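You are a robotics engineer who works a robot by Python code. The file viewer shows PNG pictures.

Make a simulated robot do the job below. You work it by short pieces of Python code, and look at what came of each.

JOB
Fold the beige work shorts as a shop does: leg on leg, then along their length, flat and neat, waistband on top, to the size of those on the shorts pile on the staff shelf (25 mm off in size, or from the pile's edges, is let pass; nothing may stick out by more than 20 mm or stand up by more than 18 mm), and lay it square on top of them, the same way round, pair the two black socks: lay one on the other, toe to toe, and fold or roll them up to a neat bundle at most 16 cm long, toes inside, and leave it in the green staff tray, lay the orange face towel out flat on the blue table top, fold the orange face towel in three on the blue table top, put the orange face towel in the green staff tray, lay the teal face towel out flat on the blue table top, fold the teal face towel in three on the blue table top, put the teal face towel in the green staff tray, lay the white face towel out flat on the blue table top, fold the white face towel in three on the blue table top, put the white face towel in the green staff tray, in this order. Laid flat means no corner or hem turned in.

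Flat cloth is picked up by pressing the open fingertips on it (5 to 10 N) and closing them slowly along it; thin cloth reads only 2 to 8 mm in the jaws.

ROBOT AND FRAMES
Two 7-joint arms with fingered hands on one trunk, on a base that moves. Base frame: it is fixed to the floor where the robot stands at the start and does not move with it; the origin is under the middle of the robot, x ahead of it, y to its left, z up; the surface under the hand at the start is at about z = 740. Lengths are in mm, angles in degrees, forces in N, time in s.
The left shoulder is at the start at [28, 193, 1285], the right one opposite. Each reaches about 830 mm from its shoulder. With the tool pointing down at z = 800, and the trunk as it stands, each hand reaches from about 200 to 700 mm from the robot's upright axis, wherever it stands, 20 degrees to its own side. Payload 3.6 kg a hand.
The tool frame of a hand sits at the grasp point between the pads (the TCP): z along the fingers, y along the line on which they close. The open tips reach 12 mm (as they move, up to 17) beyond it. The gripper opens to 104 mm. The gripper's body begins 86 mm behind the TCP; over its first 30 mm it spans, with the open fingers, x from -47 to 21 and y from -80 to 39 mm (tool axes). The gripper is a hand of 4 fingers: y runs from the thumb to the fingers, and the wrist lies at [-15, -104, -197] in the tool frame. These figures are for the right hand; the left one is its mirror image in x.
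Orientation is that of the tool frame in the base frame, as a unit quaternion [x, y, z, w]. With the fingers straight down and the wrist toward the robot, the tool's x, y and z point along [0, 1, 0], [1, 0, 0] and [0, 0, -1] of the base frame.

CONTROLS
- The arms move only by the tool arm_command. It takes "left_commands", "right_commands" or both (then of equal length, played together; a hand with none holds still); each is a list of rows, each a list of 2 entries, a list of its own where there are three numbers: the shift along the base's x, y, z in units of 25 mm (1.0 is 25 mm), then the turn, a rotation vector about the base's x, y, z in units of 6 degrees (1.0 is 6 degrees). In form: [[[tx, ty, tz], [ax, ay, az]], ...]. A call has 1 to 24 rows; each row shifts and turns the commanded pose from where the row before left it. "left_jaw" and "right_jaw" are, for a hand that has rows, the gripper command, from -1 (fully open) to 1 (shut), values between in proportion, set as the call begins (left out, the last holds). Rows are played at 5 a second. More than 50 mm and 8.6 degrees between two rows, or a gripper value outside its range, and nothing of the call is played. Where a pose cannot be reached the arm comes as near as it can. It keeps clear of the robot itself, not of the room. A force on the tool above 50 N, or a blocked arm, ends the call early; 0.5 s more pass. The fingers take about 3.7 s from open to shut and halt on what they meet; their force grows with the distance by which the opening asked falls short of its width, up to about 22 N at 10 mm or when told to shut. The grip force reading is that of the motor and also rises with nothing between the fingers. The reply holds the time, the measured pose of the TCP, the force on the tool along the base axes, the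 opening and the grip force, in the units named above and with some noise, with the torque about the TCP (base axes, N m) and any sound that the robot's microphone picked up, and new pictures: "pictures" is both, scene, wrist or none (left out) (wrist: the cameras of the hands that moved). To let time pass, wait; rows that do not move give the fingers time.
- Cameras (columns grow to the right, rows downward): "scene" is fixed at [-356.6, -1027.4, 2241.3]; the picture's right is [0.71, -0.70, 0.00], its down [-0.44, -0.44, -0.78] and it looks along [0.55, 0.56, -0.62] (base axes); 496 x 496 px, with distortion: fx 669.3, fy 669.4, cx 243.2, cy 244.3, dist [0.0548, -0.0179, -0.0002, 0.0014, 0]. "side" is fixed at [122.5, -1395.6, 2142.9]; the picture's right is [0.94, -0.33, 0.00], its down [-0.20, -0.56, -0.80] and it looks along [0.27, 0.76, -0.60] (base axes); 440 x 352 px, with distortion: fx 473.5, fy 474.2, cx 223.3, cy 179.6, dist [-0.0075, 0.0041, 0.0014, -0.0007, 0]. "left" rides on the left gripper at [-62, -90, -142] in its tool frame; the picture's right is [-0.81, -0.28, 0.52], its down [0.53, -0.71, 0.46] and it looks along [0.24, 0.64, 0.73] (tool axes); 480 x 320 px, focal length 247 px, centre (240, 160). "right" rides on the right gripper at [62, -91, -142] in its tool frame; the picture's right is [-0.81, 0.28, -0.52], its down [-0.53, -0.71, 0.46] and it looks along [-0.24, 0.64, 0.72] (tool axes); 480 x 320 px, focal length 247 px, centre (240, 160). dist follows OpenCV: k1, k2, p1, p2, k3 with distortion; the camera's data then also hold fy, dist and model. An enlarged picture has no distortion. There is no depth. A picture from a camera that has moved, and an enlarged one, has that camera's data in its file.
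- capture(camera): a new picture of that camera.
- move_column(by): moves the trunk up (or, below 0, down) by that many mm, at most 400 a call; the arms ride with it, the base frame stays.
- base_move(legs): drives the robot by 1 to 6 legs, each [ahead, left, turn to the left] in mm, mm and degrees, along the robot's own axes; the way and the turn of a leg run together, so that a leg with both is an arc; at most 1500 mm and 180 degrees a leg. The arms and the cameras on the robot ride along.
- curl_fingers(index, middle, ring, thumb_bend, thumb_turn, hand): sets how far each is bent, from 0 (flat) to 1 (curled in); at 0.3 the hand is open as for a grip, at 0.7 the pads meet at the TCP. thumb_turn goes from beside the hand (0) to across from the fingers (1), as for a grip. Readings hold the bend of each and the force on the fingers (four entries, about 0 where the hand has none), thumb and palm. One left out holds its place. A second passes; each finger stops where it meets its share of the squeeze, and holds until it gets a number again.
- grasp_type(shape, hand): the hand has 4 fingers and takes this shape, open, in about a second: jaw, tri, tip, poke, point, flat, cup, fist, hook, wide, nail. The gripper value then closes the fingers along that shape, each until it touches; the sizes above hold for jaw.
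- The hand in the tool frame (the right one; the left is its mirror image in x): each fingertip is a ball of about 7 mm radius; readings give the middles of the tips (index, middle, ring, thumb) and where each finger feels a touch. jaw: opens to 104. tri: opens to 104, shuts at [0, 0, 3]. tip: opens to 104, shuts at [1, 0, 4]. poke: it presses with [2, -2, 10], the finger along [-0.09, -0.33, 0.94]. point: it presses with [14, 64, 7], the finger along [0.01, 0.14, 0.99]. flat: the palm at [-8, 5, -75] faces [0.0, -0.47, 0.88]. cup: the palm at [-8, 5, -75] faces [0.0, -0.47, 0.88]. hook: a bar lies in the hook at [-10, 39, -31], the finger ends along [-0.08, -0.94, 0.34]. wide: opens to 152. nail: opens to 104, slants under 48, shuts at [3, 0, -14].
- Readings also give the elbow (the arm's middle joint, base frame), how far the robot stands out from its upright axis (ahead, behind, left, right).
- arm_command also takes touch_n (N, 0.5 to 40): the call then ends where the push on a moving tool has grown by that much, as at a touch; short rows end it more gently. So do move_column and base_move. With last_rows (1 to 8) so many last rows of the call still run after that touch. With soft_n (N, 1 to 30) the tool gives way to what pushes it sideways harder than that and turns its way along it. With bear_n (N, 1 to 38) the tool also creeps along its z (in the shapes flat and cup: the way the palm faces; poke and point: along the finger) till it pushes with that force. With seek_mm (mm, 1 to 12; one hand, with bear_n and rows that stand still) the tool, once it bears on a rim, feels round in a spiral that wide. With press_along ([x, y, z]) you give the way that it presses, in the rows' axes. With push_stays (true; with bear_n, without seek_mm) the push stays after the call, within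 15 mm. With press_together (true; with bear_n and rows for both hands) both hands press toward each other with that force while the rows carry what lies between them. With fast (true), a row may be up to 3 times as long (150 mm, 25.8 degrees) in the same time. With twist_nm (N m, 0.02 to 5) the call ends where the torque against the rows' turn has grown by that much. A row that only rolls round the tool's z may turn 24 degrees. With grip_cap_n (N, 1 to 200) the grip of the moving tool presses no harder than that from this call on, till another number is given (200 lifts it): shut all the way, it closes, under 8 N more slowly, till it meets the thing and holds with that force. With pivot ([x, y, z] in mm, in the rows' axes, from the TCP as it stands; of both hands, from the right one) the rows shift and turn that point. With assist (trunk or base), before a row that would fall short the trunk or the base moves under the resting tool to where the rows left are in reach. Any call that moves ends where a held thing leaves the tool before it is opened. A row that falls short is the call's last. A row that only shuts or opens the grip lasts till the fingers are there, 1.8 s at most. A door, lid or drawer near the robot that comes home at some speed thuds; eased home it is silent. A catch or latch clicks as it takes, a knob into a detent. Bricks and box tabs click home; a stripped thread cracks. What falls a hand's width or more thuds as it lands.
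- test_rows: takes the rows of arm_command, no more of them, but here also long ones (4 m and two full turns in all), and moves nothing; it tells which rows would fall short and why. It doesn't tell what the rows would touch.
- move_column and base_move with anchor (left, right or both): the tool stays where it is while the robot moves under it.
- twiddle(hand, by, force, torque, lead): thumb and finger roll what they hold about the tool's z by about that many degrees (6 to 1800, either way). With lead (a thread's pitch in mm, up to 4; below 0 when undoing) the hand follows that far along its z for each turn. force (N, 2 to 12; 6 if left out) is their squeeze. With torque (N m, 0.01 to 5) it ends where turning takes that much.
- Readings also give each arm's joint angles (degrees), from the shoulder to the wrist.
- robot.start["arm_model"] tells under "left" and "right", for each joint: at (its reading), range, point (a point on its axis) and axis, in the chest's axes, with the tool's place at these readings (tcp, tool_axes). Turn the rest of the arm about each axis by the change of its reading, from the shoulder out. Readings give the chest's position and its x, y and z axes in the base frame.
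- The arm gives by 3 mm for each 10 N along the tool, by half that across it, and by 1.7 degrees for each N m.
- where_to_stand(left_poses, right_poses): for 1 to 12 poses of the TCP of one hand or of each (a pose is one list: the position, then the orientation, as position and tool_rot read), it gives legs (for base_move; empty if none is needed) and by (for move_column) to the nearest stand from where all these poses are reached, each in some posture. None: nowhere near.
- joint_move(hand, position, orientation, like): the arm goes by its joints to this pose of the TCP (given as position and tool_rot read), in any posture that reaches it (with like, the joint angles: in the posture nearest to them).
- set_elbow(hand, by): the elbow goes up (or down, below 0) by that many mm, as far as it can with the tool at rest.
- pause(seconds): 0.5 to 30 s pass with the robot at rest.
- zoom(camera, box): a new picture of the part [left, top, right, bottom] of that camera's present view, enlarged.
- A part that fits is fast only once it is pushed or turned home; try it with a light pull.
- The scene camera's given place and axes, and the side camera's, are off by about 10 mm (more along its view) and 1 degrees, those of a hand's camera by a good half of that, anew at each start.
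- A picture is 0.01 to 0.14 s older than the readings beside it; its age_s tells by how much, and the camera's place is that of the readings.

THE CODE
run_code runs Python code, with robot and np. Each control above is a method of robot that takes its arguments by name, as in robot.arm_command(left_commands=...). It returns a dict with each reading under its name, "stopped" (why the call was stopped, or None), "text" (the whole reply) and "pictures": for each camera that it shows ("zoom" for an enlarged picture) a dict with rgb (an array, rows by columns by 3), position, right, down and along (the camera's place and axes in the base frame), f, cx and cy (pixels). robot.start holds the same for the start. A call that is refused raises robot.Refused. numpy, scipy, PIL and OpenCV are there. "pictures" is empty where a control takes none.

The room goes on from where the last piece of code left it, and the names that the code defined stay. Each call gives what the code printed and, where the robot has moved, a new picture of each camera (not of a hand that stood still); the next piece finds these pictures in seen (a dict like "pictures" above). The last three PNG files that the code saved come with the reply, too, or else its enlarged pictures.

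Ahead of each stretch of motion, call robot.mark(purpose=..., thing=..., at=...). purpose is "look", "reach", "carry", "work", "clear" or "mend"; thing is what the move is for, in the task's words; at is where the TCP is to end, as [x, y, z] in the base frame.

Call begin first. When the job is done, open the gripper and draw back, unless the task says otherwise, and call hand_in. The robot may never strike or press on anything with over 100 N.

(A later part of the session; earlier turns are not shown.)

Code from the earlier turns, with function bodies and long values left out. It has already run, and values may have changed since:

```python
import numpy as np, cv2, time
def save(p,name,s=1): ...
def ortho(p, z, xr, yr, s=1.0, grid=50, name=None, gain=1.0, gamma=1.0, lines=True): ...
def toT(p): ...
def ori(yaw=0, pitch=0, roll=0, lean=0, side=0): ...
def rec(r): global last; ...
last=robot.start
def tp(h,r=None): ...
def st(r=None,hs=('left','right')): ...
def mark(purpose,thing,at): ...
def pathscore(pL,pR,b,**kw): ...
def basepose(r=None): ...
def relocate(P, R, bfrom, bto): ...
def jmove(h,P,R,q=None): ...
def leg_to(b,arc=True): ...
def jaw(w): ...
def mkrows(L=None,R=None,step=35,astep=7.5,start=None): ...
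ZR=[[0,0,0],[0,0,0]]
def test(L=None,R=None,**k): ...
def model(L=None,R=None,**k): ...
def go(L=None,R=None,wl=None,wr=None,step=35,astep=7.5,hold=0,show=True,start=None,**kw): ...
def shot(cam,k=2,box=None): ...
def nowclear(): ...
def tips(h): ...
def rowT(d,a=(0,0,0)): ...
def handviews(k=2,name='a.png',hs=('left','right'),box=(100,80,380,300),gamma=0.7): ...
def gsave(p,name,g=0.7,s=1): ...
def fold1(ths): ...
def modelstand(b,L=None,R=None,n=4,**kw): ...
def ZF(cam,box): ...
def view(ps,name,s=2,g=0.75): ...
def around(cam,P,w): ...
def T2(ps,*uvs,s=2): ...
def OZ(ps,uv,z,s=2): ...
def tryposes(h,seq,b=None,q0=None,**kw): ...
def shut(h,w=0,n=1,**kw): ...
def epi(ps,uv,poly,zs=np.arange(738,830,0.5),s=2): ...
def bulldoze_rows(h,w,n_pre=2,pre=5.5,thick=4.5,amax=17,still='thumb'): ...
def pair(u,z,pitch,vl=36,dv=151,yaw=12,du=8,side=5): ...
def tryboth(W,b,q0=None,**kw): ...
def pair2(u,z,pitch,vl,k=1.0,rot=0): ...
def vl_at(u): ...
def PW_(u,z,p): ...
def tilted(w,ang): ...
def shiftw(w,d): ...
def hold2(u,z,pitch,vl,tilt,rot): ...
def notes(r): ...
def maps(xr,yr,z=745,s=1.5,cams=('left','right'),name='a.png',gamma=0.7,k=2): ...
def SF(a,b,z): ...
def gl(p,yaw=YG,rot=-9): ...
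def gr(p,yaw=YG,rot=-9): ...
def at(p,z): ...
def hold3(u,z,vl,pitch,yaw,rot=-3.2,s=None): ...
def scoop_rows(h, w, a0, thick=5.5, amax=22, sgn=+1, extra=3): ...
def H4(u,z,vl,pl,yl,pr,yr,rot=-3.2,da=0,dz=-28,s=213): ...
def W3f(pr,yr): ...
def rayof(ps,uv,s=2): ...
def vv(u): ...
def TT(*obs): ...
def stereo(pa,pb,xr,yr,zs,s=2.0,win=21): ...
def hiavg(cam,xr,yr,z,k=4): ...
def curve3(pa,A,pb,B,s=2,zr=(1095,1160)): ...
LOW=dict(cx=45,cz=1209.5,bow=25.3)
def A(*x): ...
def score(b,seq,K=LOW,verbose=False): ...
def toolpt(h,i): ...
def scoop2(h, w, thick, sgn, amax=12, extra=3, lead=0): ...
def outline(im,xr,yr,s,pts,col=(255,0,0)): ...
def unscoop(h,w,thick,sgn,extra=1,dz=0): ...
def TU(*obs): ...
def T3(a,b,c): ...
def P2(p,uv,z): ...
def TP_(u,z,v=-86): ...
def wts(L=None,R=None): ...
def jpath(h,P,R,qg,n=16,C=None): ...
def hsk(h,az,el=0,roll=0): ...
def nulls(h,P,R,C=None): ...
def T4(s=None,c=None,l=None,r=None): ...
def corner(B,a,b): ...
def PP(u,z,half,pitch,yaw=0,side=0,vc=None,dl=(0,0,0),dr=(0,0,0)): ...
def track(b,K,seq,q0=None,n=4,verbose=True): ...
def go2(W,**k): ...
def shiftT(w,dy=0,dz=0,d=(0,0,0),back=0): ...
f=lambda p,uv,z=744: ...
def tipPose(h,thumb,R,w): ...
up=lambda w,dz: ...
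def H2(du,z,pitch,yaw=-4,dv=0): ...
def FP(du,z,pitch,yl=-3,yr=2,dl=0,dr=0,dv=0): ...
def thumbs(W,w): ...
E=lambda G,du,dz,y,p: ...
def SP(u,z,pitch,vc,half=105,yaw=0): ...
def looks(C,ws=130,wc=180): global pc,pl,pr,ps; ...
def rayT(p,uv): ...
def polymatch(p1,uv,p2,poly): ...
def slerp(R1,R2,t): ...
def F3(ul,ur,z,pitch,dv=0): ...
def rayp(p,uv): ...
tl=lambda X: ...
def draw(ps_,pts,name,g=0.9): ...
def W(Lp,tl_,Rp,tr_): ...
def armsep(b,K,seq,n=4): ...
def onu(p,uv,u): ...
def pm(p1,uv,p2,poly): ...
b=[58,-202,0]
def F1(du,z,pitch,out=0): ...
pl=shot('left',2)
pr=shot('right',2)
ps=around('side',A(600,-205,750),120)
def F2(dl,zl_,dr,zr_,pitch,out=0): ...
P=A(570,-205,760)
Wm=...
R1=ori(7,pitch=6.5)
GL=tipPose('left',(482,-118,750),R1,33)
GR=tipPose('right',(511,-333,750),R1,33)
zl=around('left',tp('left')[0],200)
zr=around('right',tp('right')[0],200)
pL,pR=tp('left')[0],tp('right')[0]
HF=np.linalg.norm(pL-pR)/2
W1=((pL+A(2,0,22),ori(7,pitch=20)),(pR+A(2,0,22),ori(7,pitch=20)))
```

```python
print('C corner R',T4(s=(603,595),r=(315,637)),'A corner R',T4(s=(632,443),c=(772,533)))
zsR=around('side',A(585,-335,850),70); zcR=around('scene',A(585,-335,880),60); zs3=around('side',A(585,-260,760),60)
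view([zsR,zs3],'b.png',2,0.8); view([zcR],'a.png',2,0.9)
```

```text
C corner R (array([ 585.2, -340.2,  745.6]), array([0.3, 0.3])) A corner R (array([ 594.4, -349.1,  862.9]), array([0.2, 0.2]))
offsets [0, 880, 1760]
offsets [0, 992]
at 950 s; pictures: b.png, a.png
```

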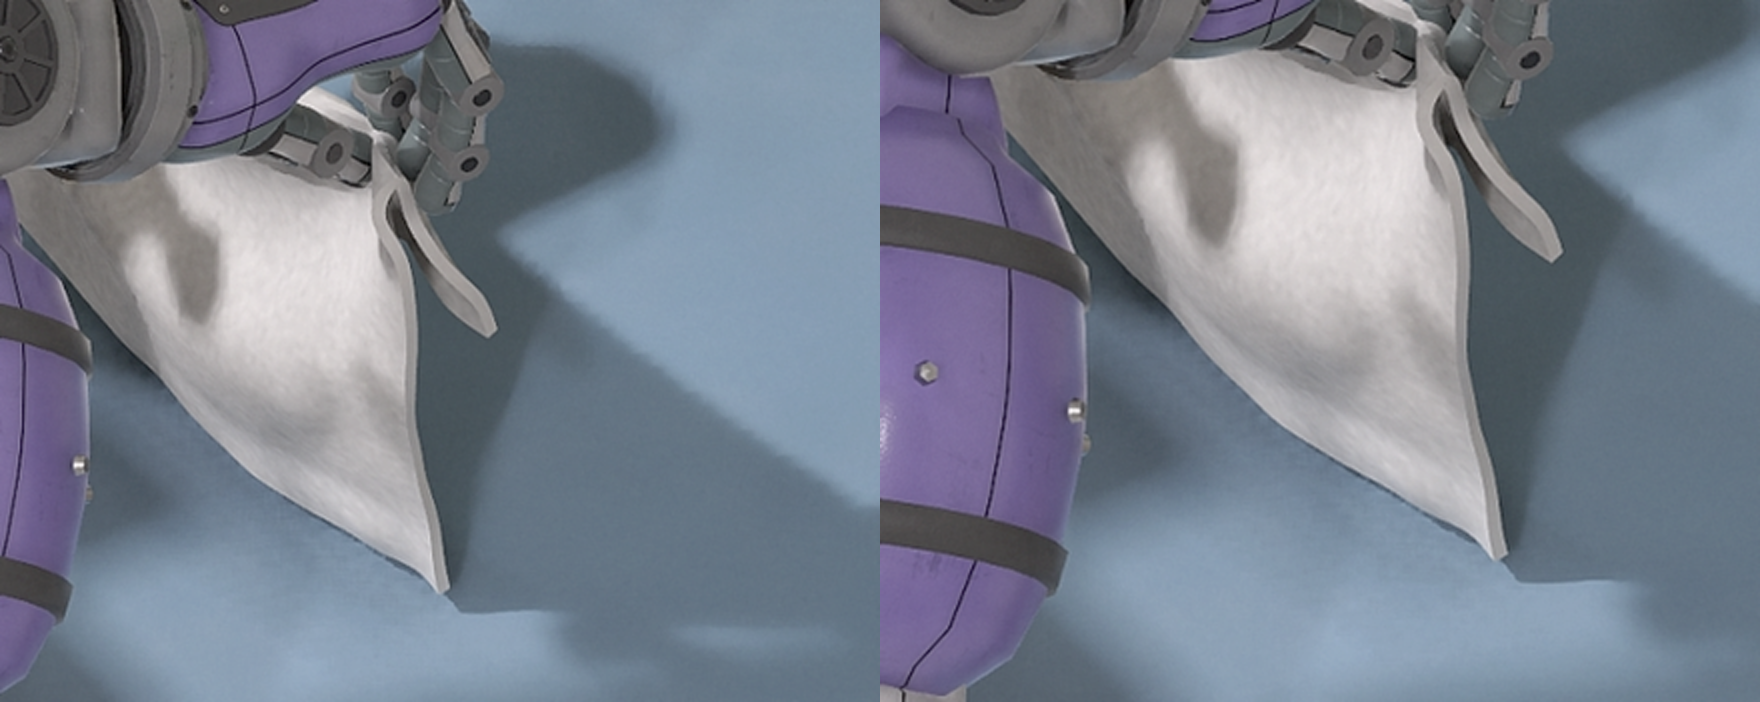

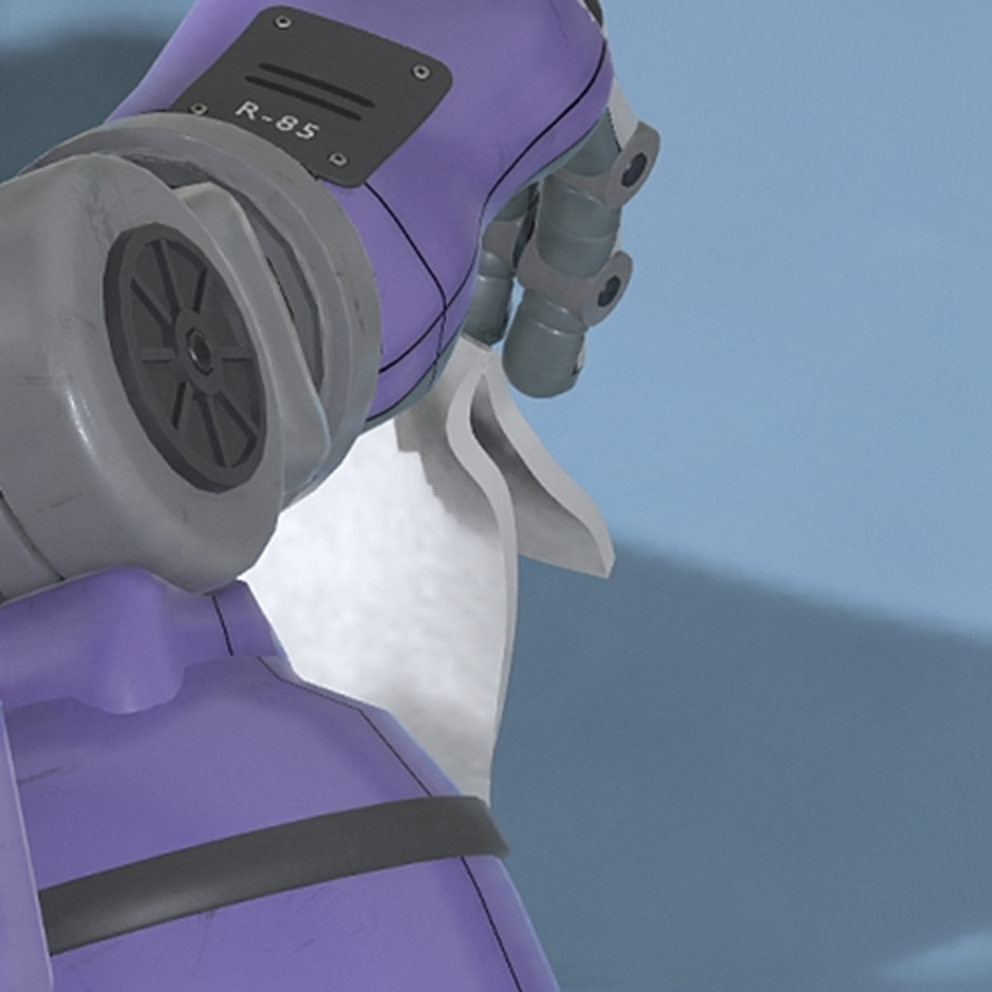

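```python
for z in (742,755):
    print(z,[f(pl,uv,z).tolist()[:2] for uv in [(745,637),(850,604),(950,575)]],[f(pr,uv,z).tolist()[:2] for uv in [(3,546),(70,570),(140,599),(230,618)]],[P2(zsR,uv,z).tolist()[:2] for uv in [(100,305),(160,382),(250,467),(350,532)]])
view([ZF('left',[240,190,480,320]) if False else around('left',A(570,-200,760),200),around('right',A(570,-230,760),200)],'a.png',2,0.9)
```

```text
742 [[581.1, -129.3], [577.7, -179.6], [573.9, -221.4]] [[570.8, -191.6], [572.1, -220.1], [571.9, -253.2], [579.4, -295.3]] [[579.0, -161.0], [573.0, -203.0], [573.0, -254.0], [581.0, -297.0]]
755 [[574.4, -130.9], [571.1, -178.9], [567.5, -218.7]] [[564.3, -194.5], [565.5, -221.7], [565.3, -253.2], [572.4, -293.5]] [[571.0, -172.0], [565.0, -214.0], [565.0, -264.0], [573.0, -307.0]]
offsets [0, 960, 1920]
at 950 s; pictures: a.png
```

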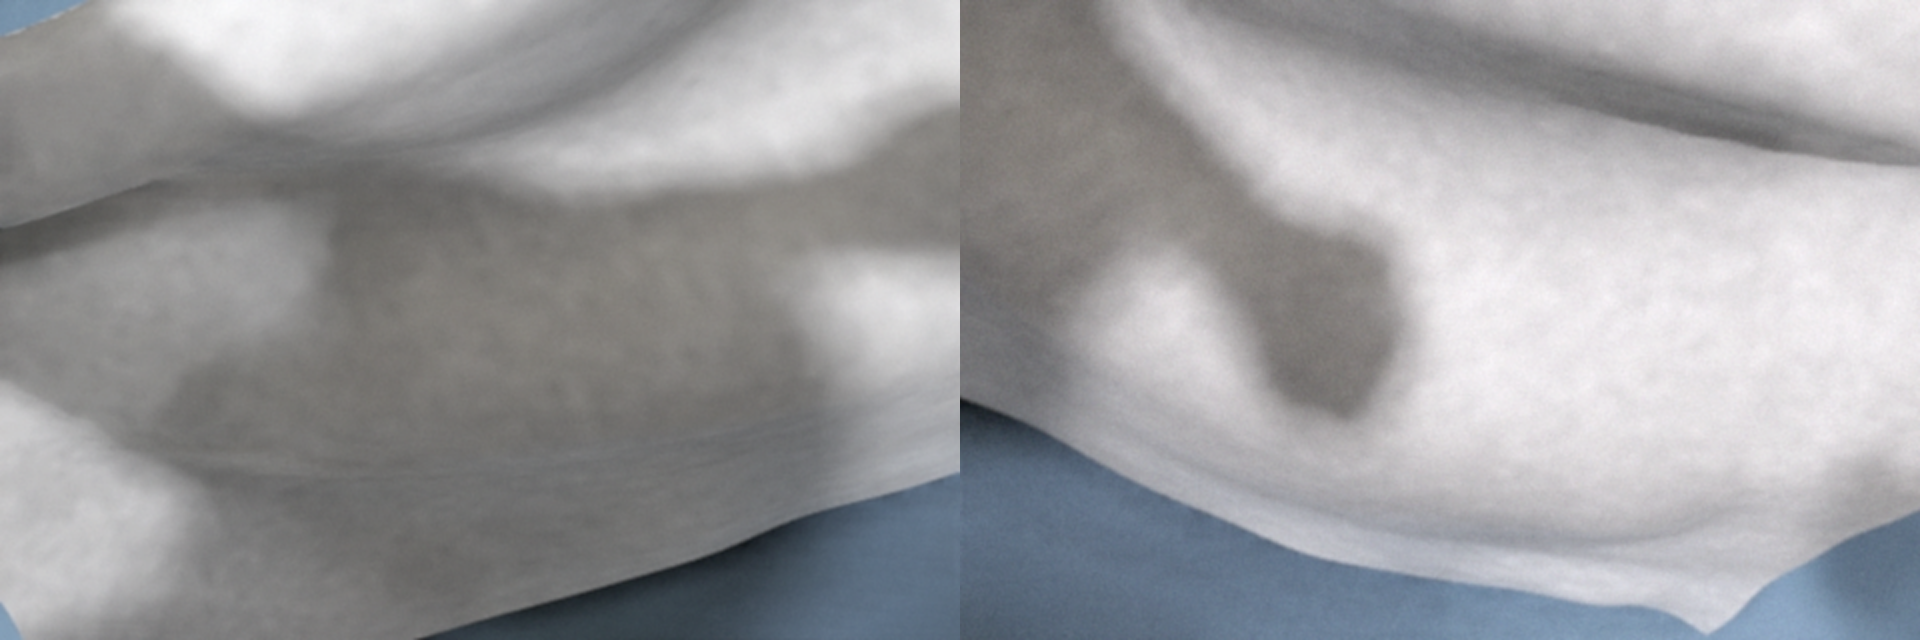

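```python
VT=-210
def S2(u,z,p,du=0): 
    w=SP(u,z,p,VT,half=HF+1); return ((w[0][0]+A(du,0,0),w[0][1]),w[1])
r=go2([S2(545,929,25),S2(515,902,24),S2(490,868,20),S2(474,841,14)],step=[12,15,15,12],astep=4)
looks(A(520,-210,780),120,170)
```

```text
t 953.7 stopped None | base [  58.2 -202.4] -0.2 chest [ 103.6 -200.9 1209.2] bow 25.3 [-432.0, 104.0]
  left [ 473.8 -100.3  840.7] y [0.97, 0.01, 0.24] z [0.24, 0.0, -0.97] F [ 0.4 -0.1 -0.2] w 0.0 gf 21.3 ff [0.0, 0.0, 0.0, 0.0, 0.1, 0.1] 
     el [156.1 134.2 924. ] q [27.9, 30.7, -41.2, 133.5, -14.0, -80.0, 51.0]
  right [ 475.3 -319.5  841.8] y [0.97, 0.0, 0.24] z [0.24, 0.0, -0.97] F [0.7 0.3 0.3] w 0.0 gf 22.2 ff [0.1, 0.0, 0.0, 0.0, 0.0, 0.0] 
     el [ 127.3 -524.1  916. ] q [21.5, 27.6, -31.9, 134.4, -12.2, -76.1, 42.6]
offsets [0, 880, 1872]
offsets [0, 960, 1920]
at 954 s; pictures: scene, right, left, side, b.png, a.png
```

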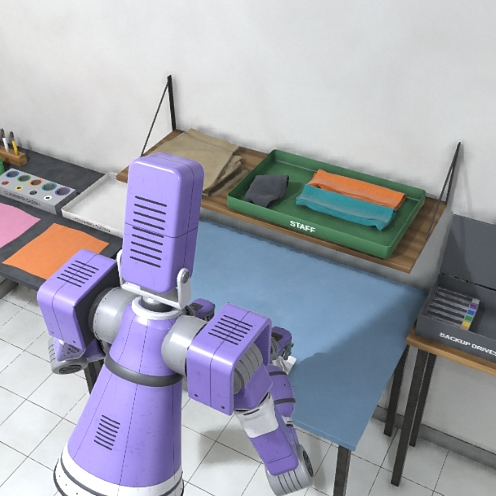

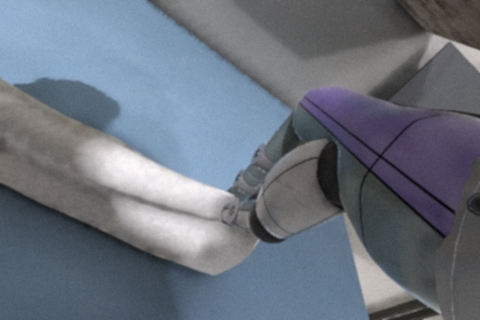

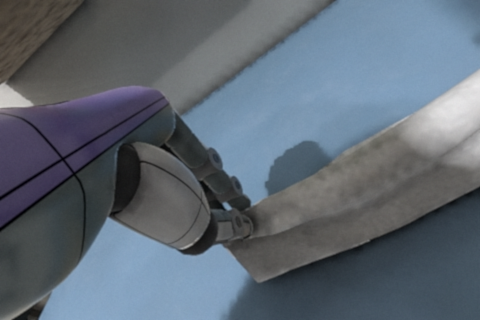

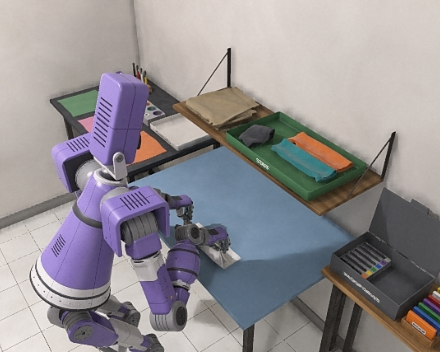

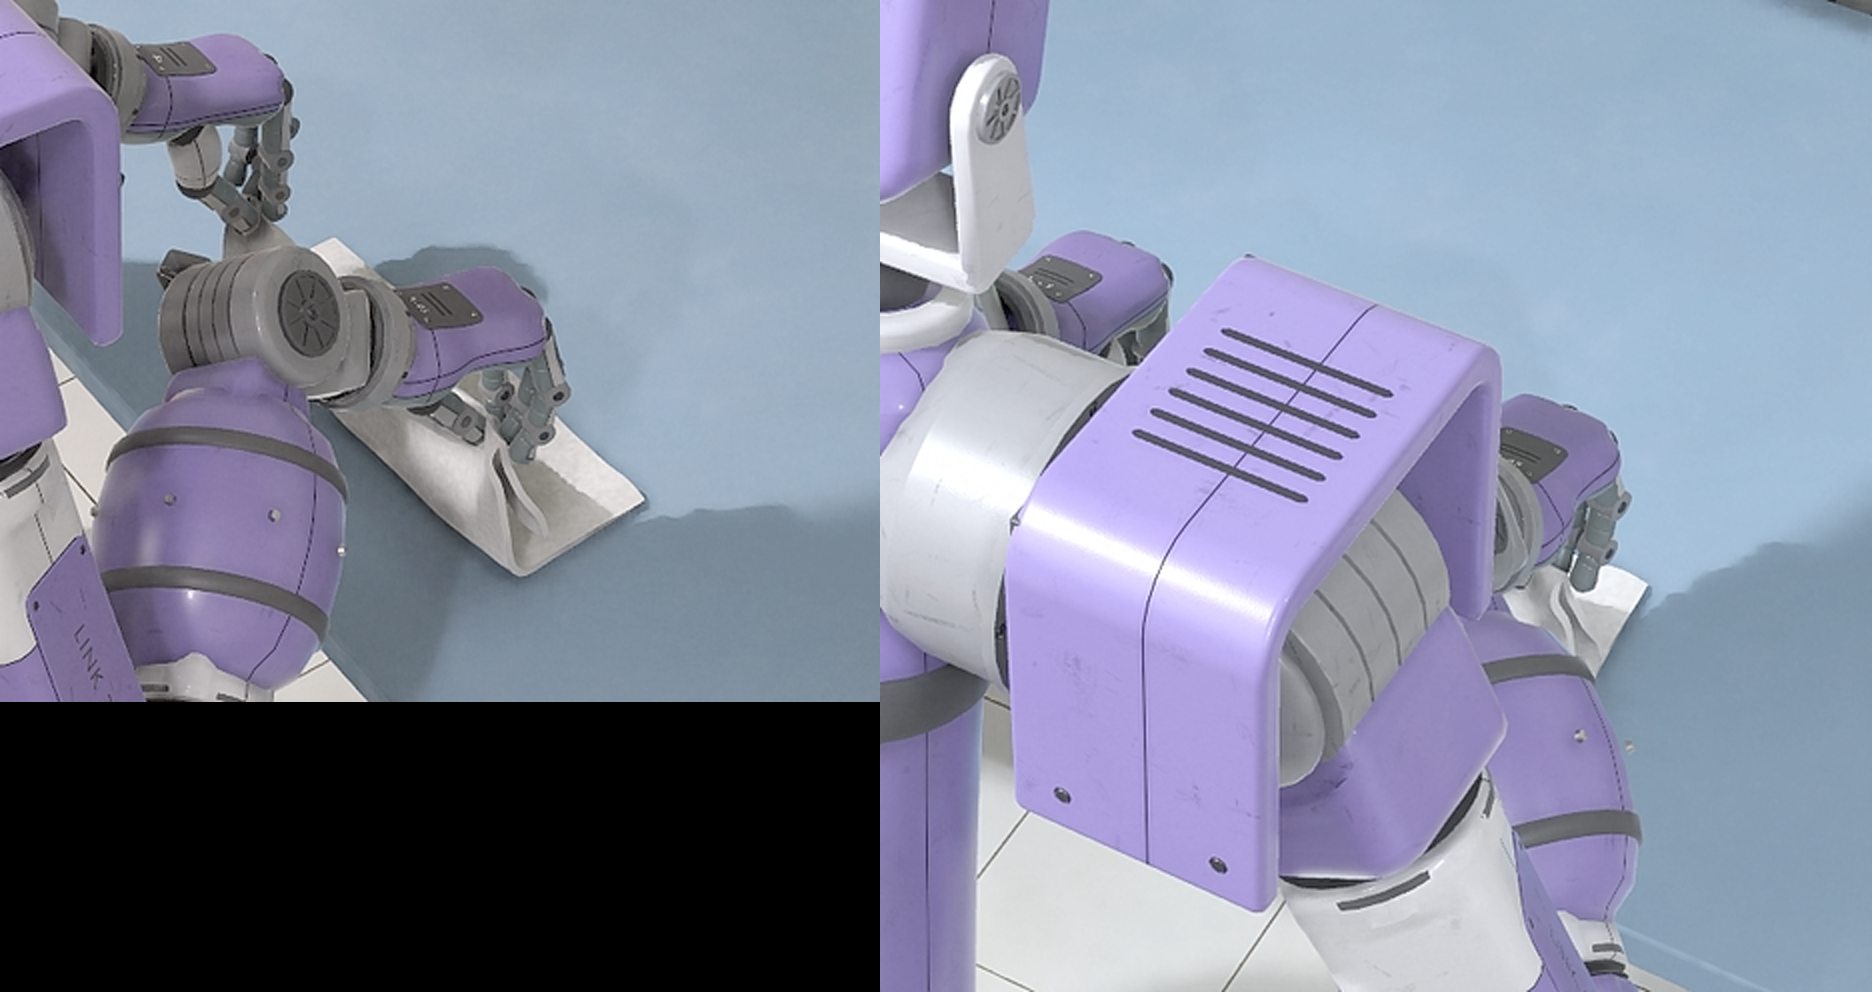

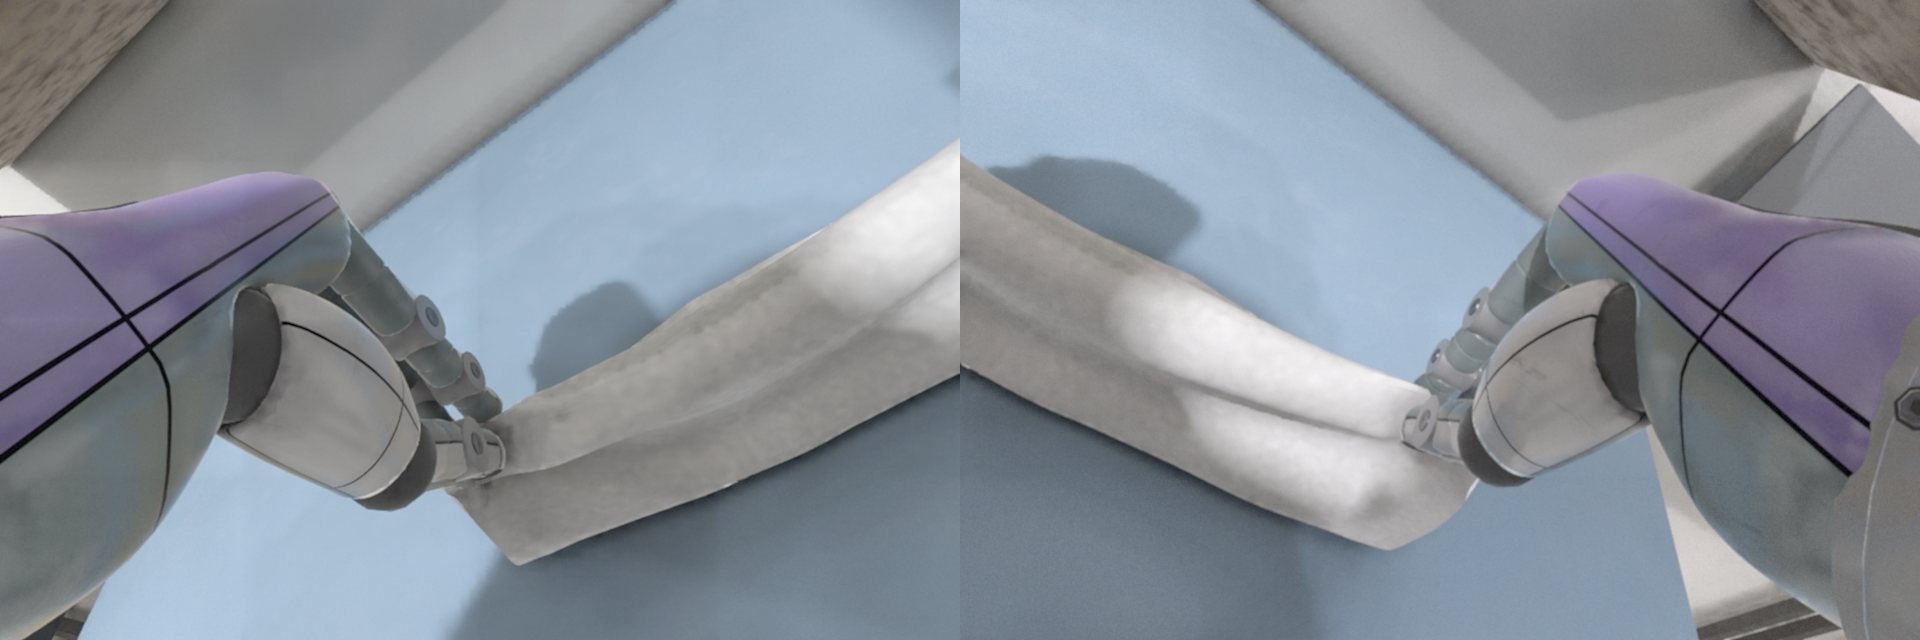

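```python
print('hem',P2(ps,(337,237),744),P2(ps,(645,499),744),f(pl,(690,303)),'| crook',[f(pl,uv,747).tolist()[:2] for uv in [(520,564),(700,497),(940,385)]],[f(pr,uv,747).tolist()[:2] for uv in [(430,549),(250,490),(20,378)]])
print('A corner',T4(s=(546,535),c=(718,655)))
zsR=around('side',A(510,-335,780),50); view([zsR],'b.png',2,0.8)
```

```text
hem [548. -61. 744.] [ 563. -341.  744.] [ 570. -197.  744.] | crook [[474.4, -61.4], [466.7, -149.2], [466.3, -244.6]] [[471.8, -351.6], [459.1, -266.0], [458.5, -174.7]]
A corner (array([ 488.4, -348.4,  769.5]), array([0., 0.]))
offsets [0, 880]
at 954 s; pictures: b.png
```

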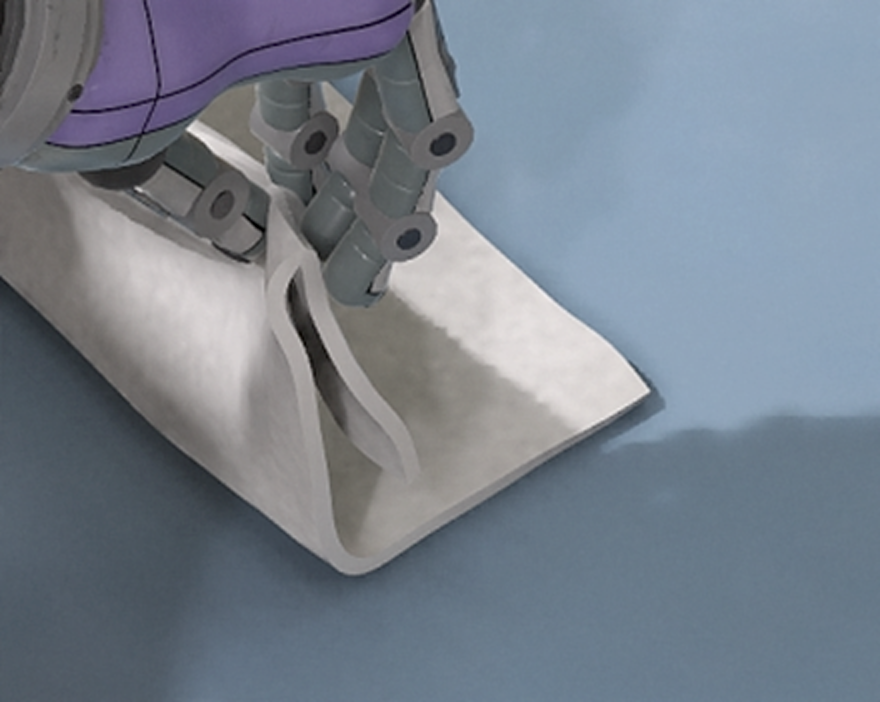

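```python
Wf=[S2(488,842,2),S2(519,833,-14),S2(549,809,-30),S2(566,781,-41,1),S2(571,767,-44,2)]
print(score(b,Wf,LOW))
r=go2(Wf,step=[12,14,14,12,8],astep=5.5)
looks(A(530,-210,760),120,170)
```

```text
{'e': 0, 'env': 59, 'body': 136, 'jm': 15, 'arms': 42}
t 957.6 stopped None | base [  58.2 -202.4] -0.2 chest [ 103.5 -200.8 1209.4] bow 25.3 [-432.0, 104.0]
  left [ 573.1 -101.1  767.1] y [0.72, 0.0, -0.69] z [-0.69, 0.0, -0.72] F [-0.4 -1.1 -1.3] w 0.0 gf 22.0 ff [0.0, 0.0, 0.1, 0.0, 0.0, 0.0] 
     el [ 364.3   15.2 1004. ] q [72.1, 7.4, -37.3, 52.7, 33.4, -96.8, 23.6]
  right [ 569.6 -319.2  766.2] y [0.72, 0.0, -0.69] z [-0.69, -0.0, -0.72] F [-0.4 -1.7 -2. ] w 0.0 gf 22.4 ff [0.1, 0.1, 0.0, 0.0, 0.0, 0.0] 
     el [ 357.4 -428.2  998. ] q [70.1, 9.5, -34.8, 55.7, 32.5, -98.0, 21.9]
offsets [0, 880, 1872]
offsets [0, 960, 1920]
at 958 s; pictures: scene, right, left, side, b.png, a.png
```

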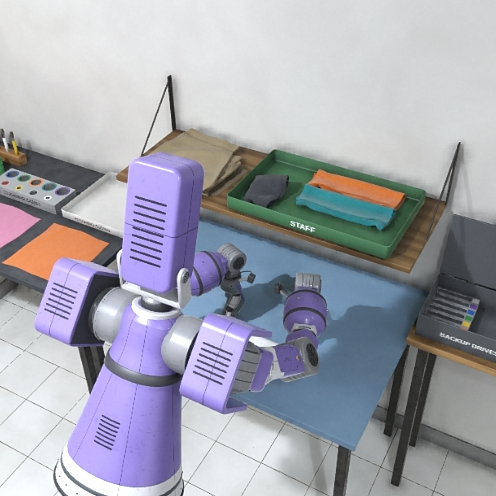

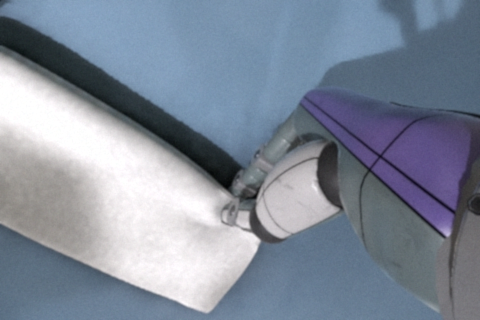

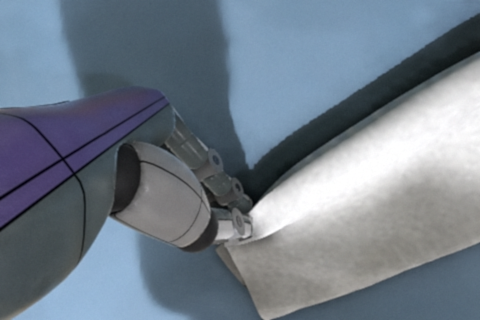

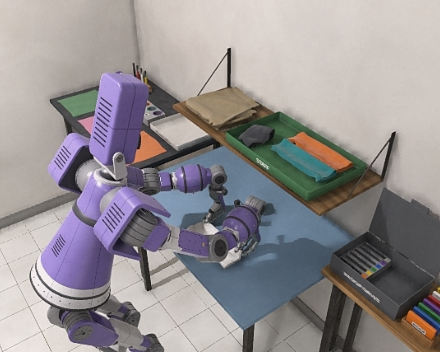

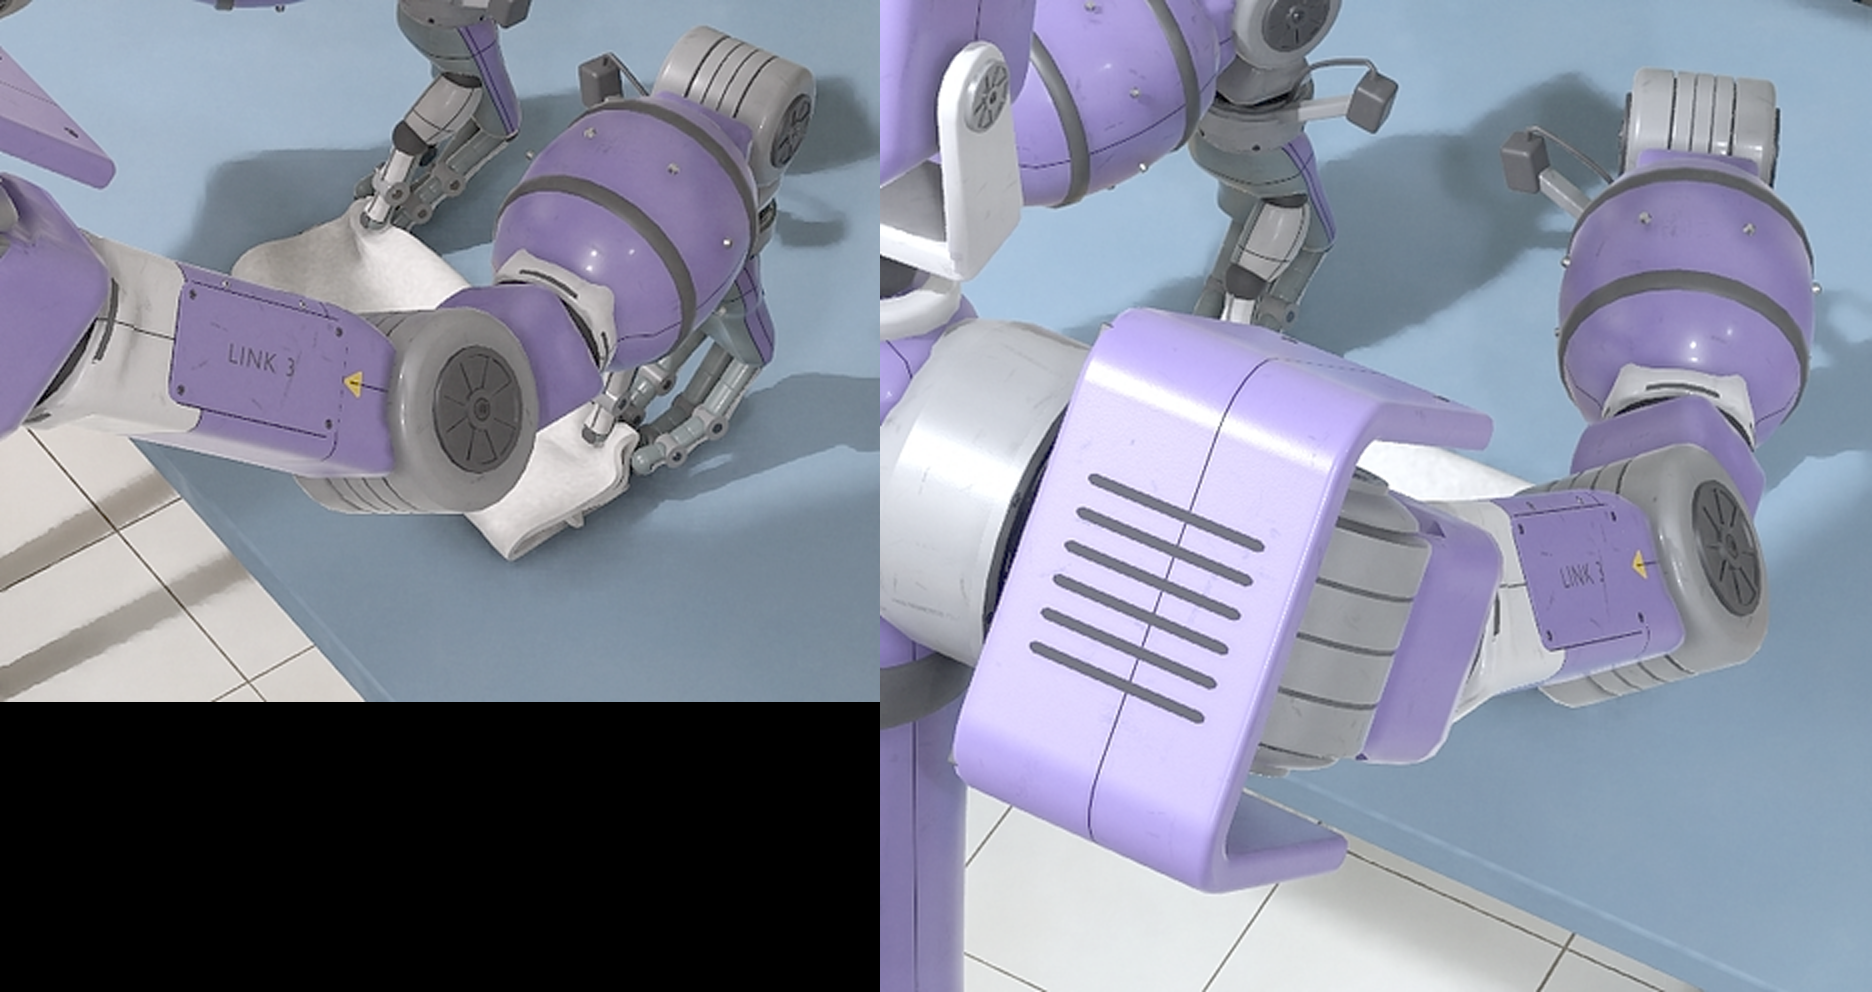

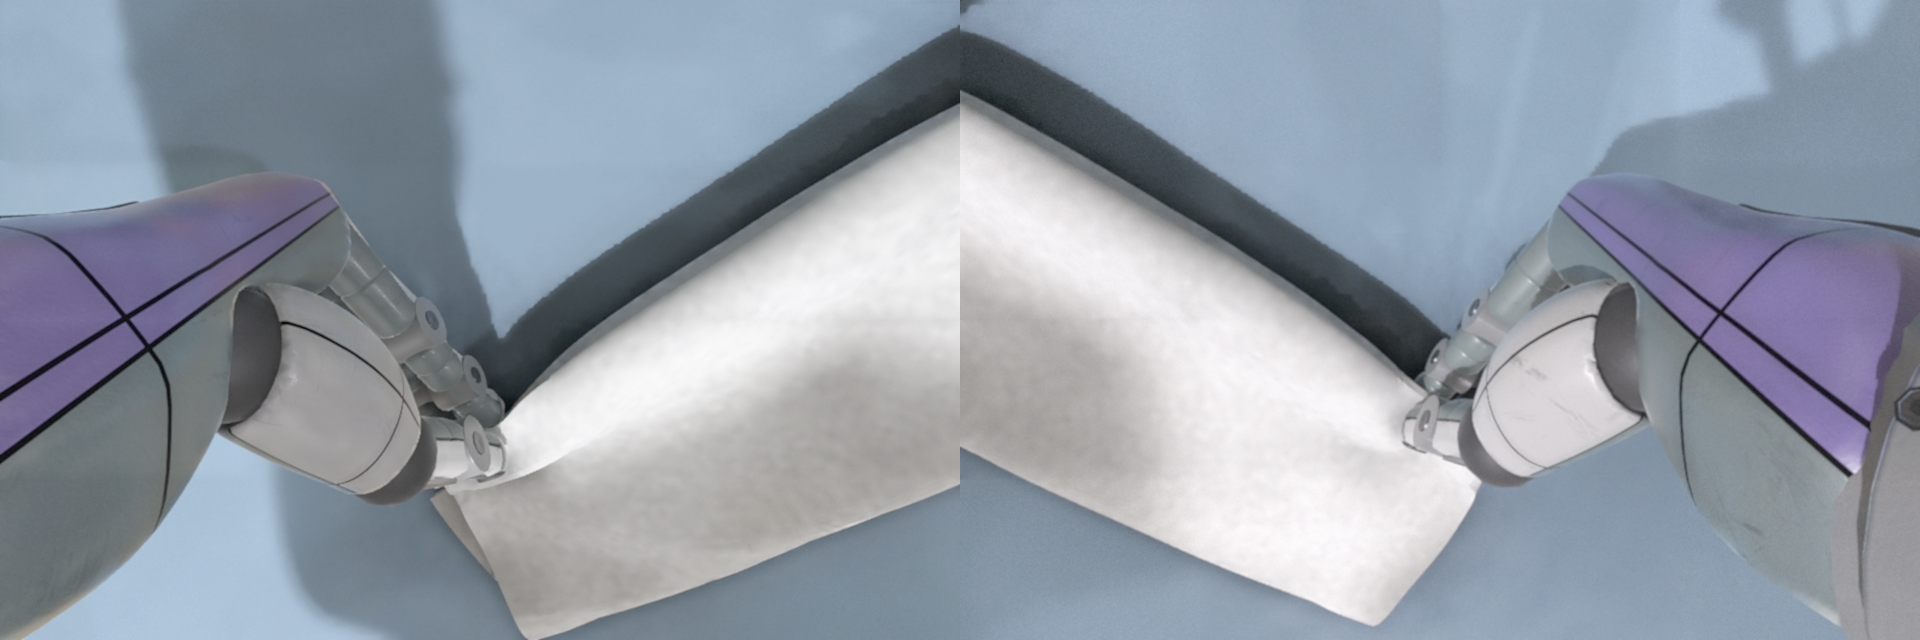

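```python
print('crease2',[f(pl,uv,750).tolist()[:2] for uv in [(530,637),(720,577),(940,492)]],[f(pr,uv,750).tolist()[:2] for uv in [(415,624),(230,555),(20,458)]],'C hem L',f(pl,(430,495)))
print('crease1',[f(pl,uv,768).tolist()[:2] for uv in [(580,340),(750,225),(940,115)]],[f(pr,uv,768).tolist()[:2] for uv in [(400,330),(220,218),(20,105)]])
view([around('side',A(540,-345,755),36),around('side',A(540,-90,755),40)],'b.png',2,0.8)
```

```text
crease2 [[482.4, -63.5], [473.9, -141.6], [470.8, -218.1]] [[472.9, -350.9], [466.8, -272.2], [467.2, -195.8]] C hem L [551.8 -58.6 744. ]
crease1 [[579.3, -148.2], [582.5, -208.1], [581.2, -261.0]] [[575.4, -275.6], [575.0, -211.8], [571.9, -155.0]]
offsets [0, 880, 1760]
at 958 s; pictures: b.png
```

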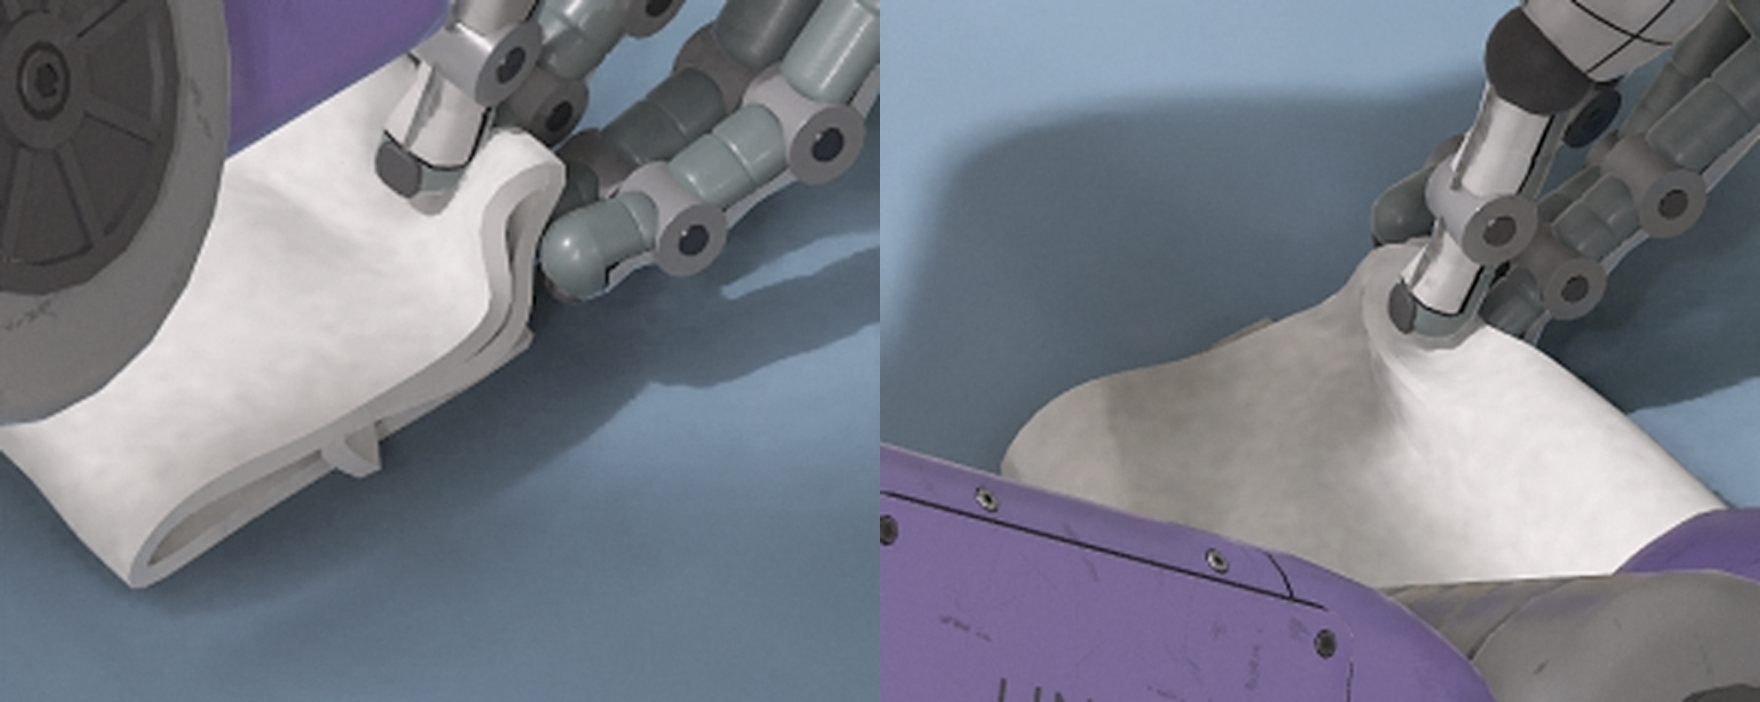

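```python
W0=((A(568,-101,765),ori(0,pitch=-44)),(A(559,-319.5,765),ori(0,pitch=-44)))
r=go2([W0],step=5,show=False)
mark('clear','white face towel',(605,-101,775))
W1=shiftT(W0,dy=-10)
r=go2([W1],wl=26,wr=26,step=3.5,hold=1,show=False)
W2=shiftT(W1,back=-32,d=(0,0,-2))
r=go2([W2],step=9)
looks(A(530,-210,760),120,170)
```

```text
t 961.1 stopped None | base [  58.2 -202.4] -0.2 chest [ 103.6 -200.9 1208.9] bow 25.3 [-432.0, 104.0]
  left [ 592.9 -101.3  770.1] y [0.71, -0.01, -0.7] z [-0.7, 0.0, -0.71] F [-0.2 -1.1 -1. ] w 27.2 gf 0.1 ff [0.0, 0.1, 0.0, 0.1, 0.0, 0.0] 
     el [ 384.3    1.7 1029. ] q [78.1, 5.3, -40.5, 41.6, 37.0, -92.6, 20.9]
  right [ 583.8 -319.8  769.9] y [0.72, 0.0, -0.69] z [-0.69, -0.0, -0.72] F [-0.5 -1.3 -2.1] w 26.4 gf 0.1 ff [0.0, 0.0, 0.0, 0.0, 0.0, 0.1] 
     el [ 371.9 -425.3 1014. ] q [74.5, 9.1, -38.6, 49.4, 36.2, -95.3, 21.3]
offsets [0, 880, 1872]
offsets [0, 960, 1920]
at 961 s; pictures: scene, right, left, side, b.png, a.png
```

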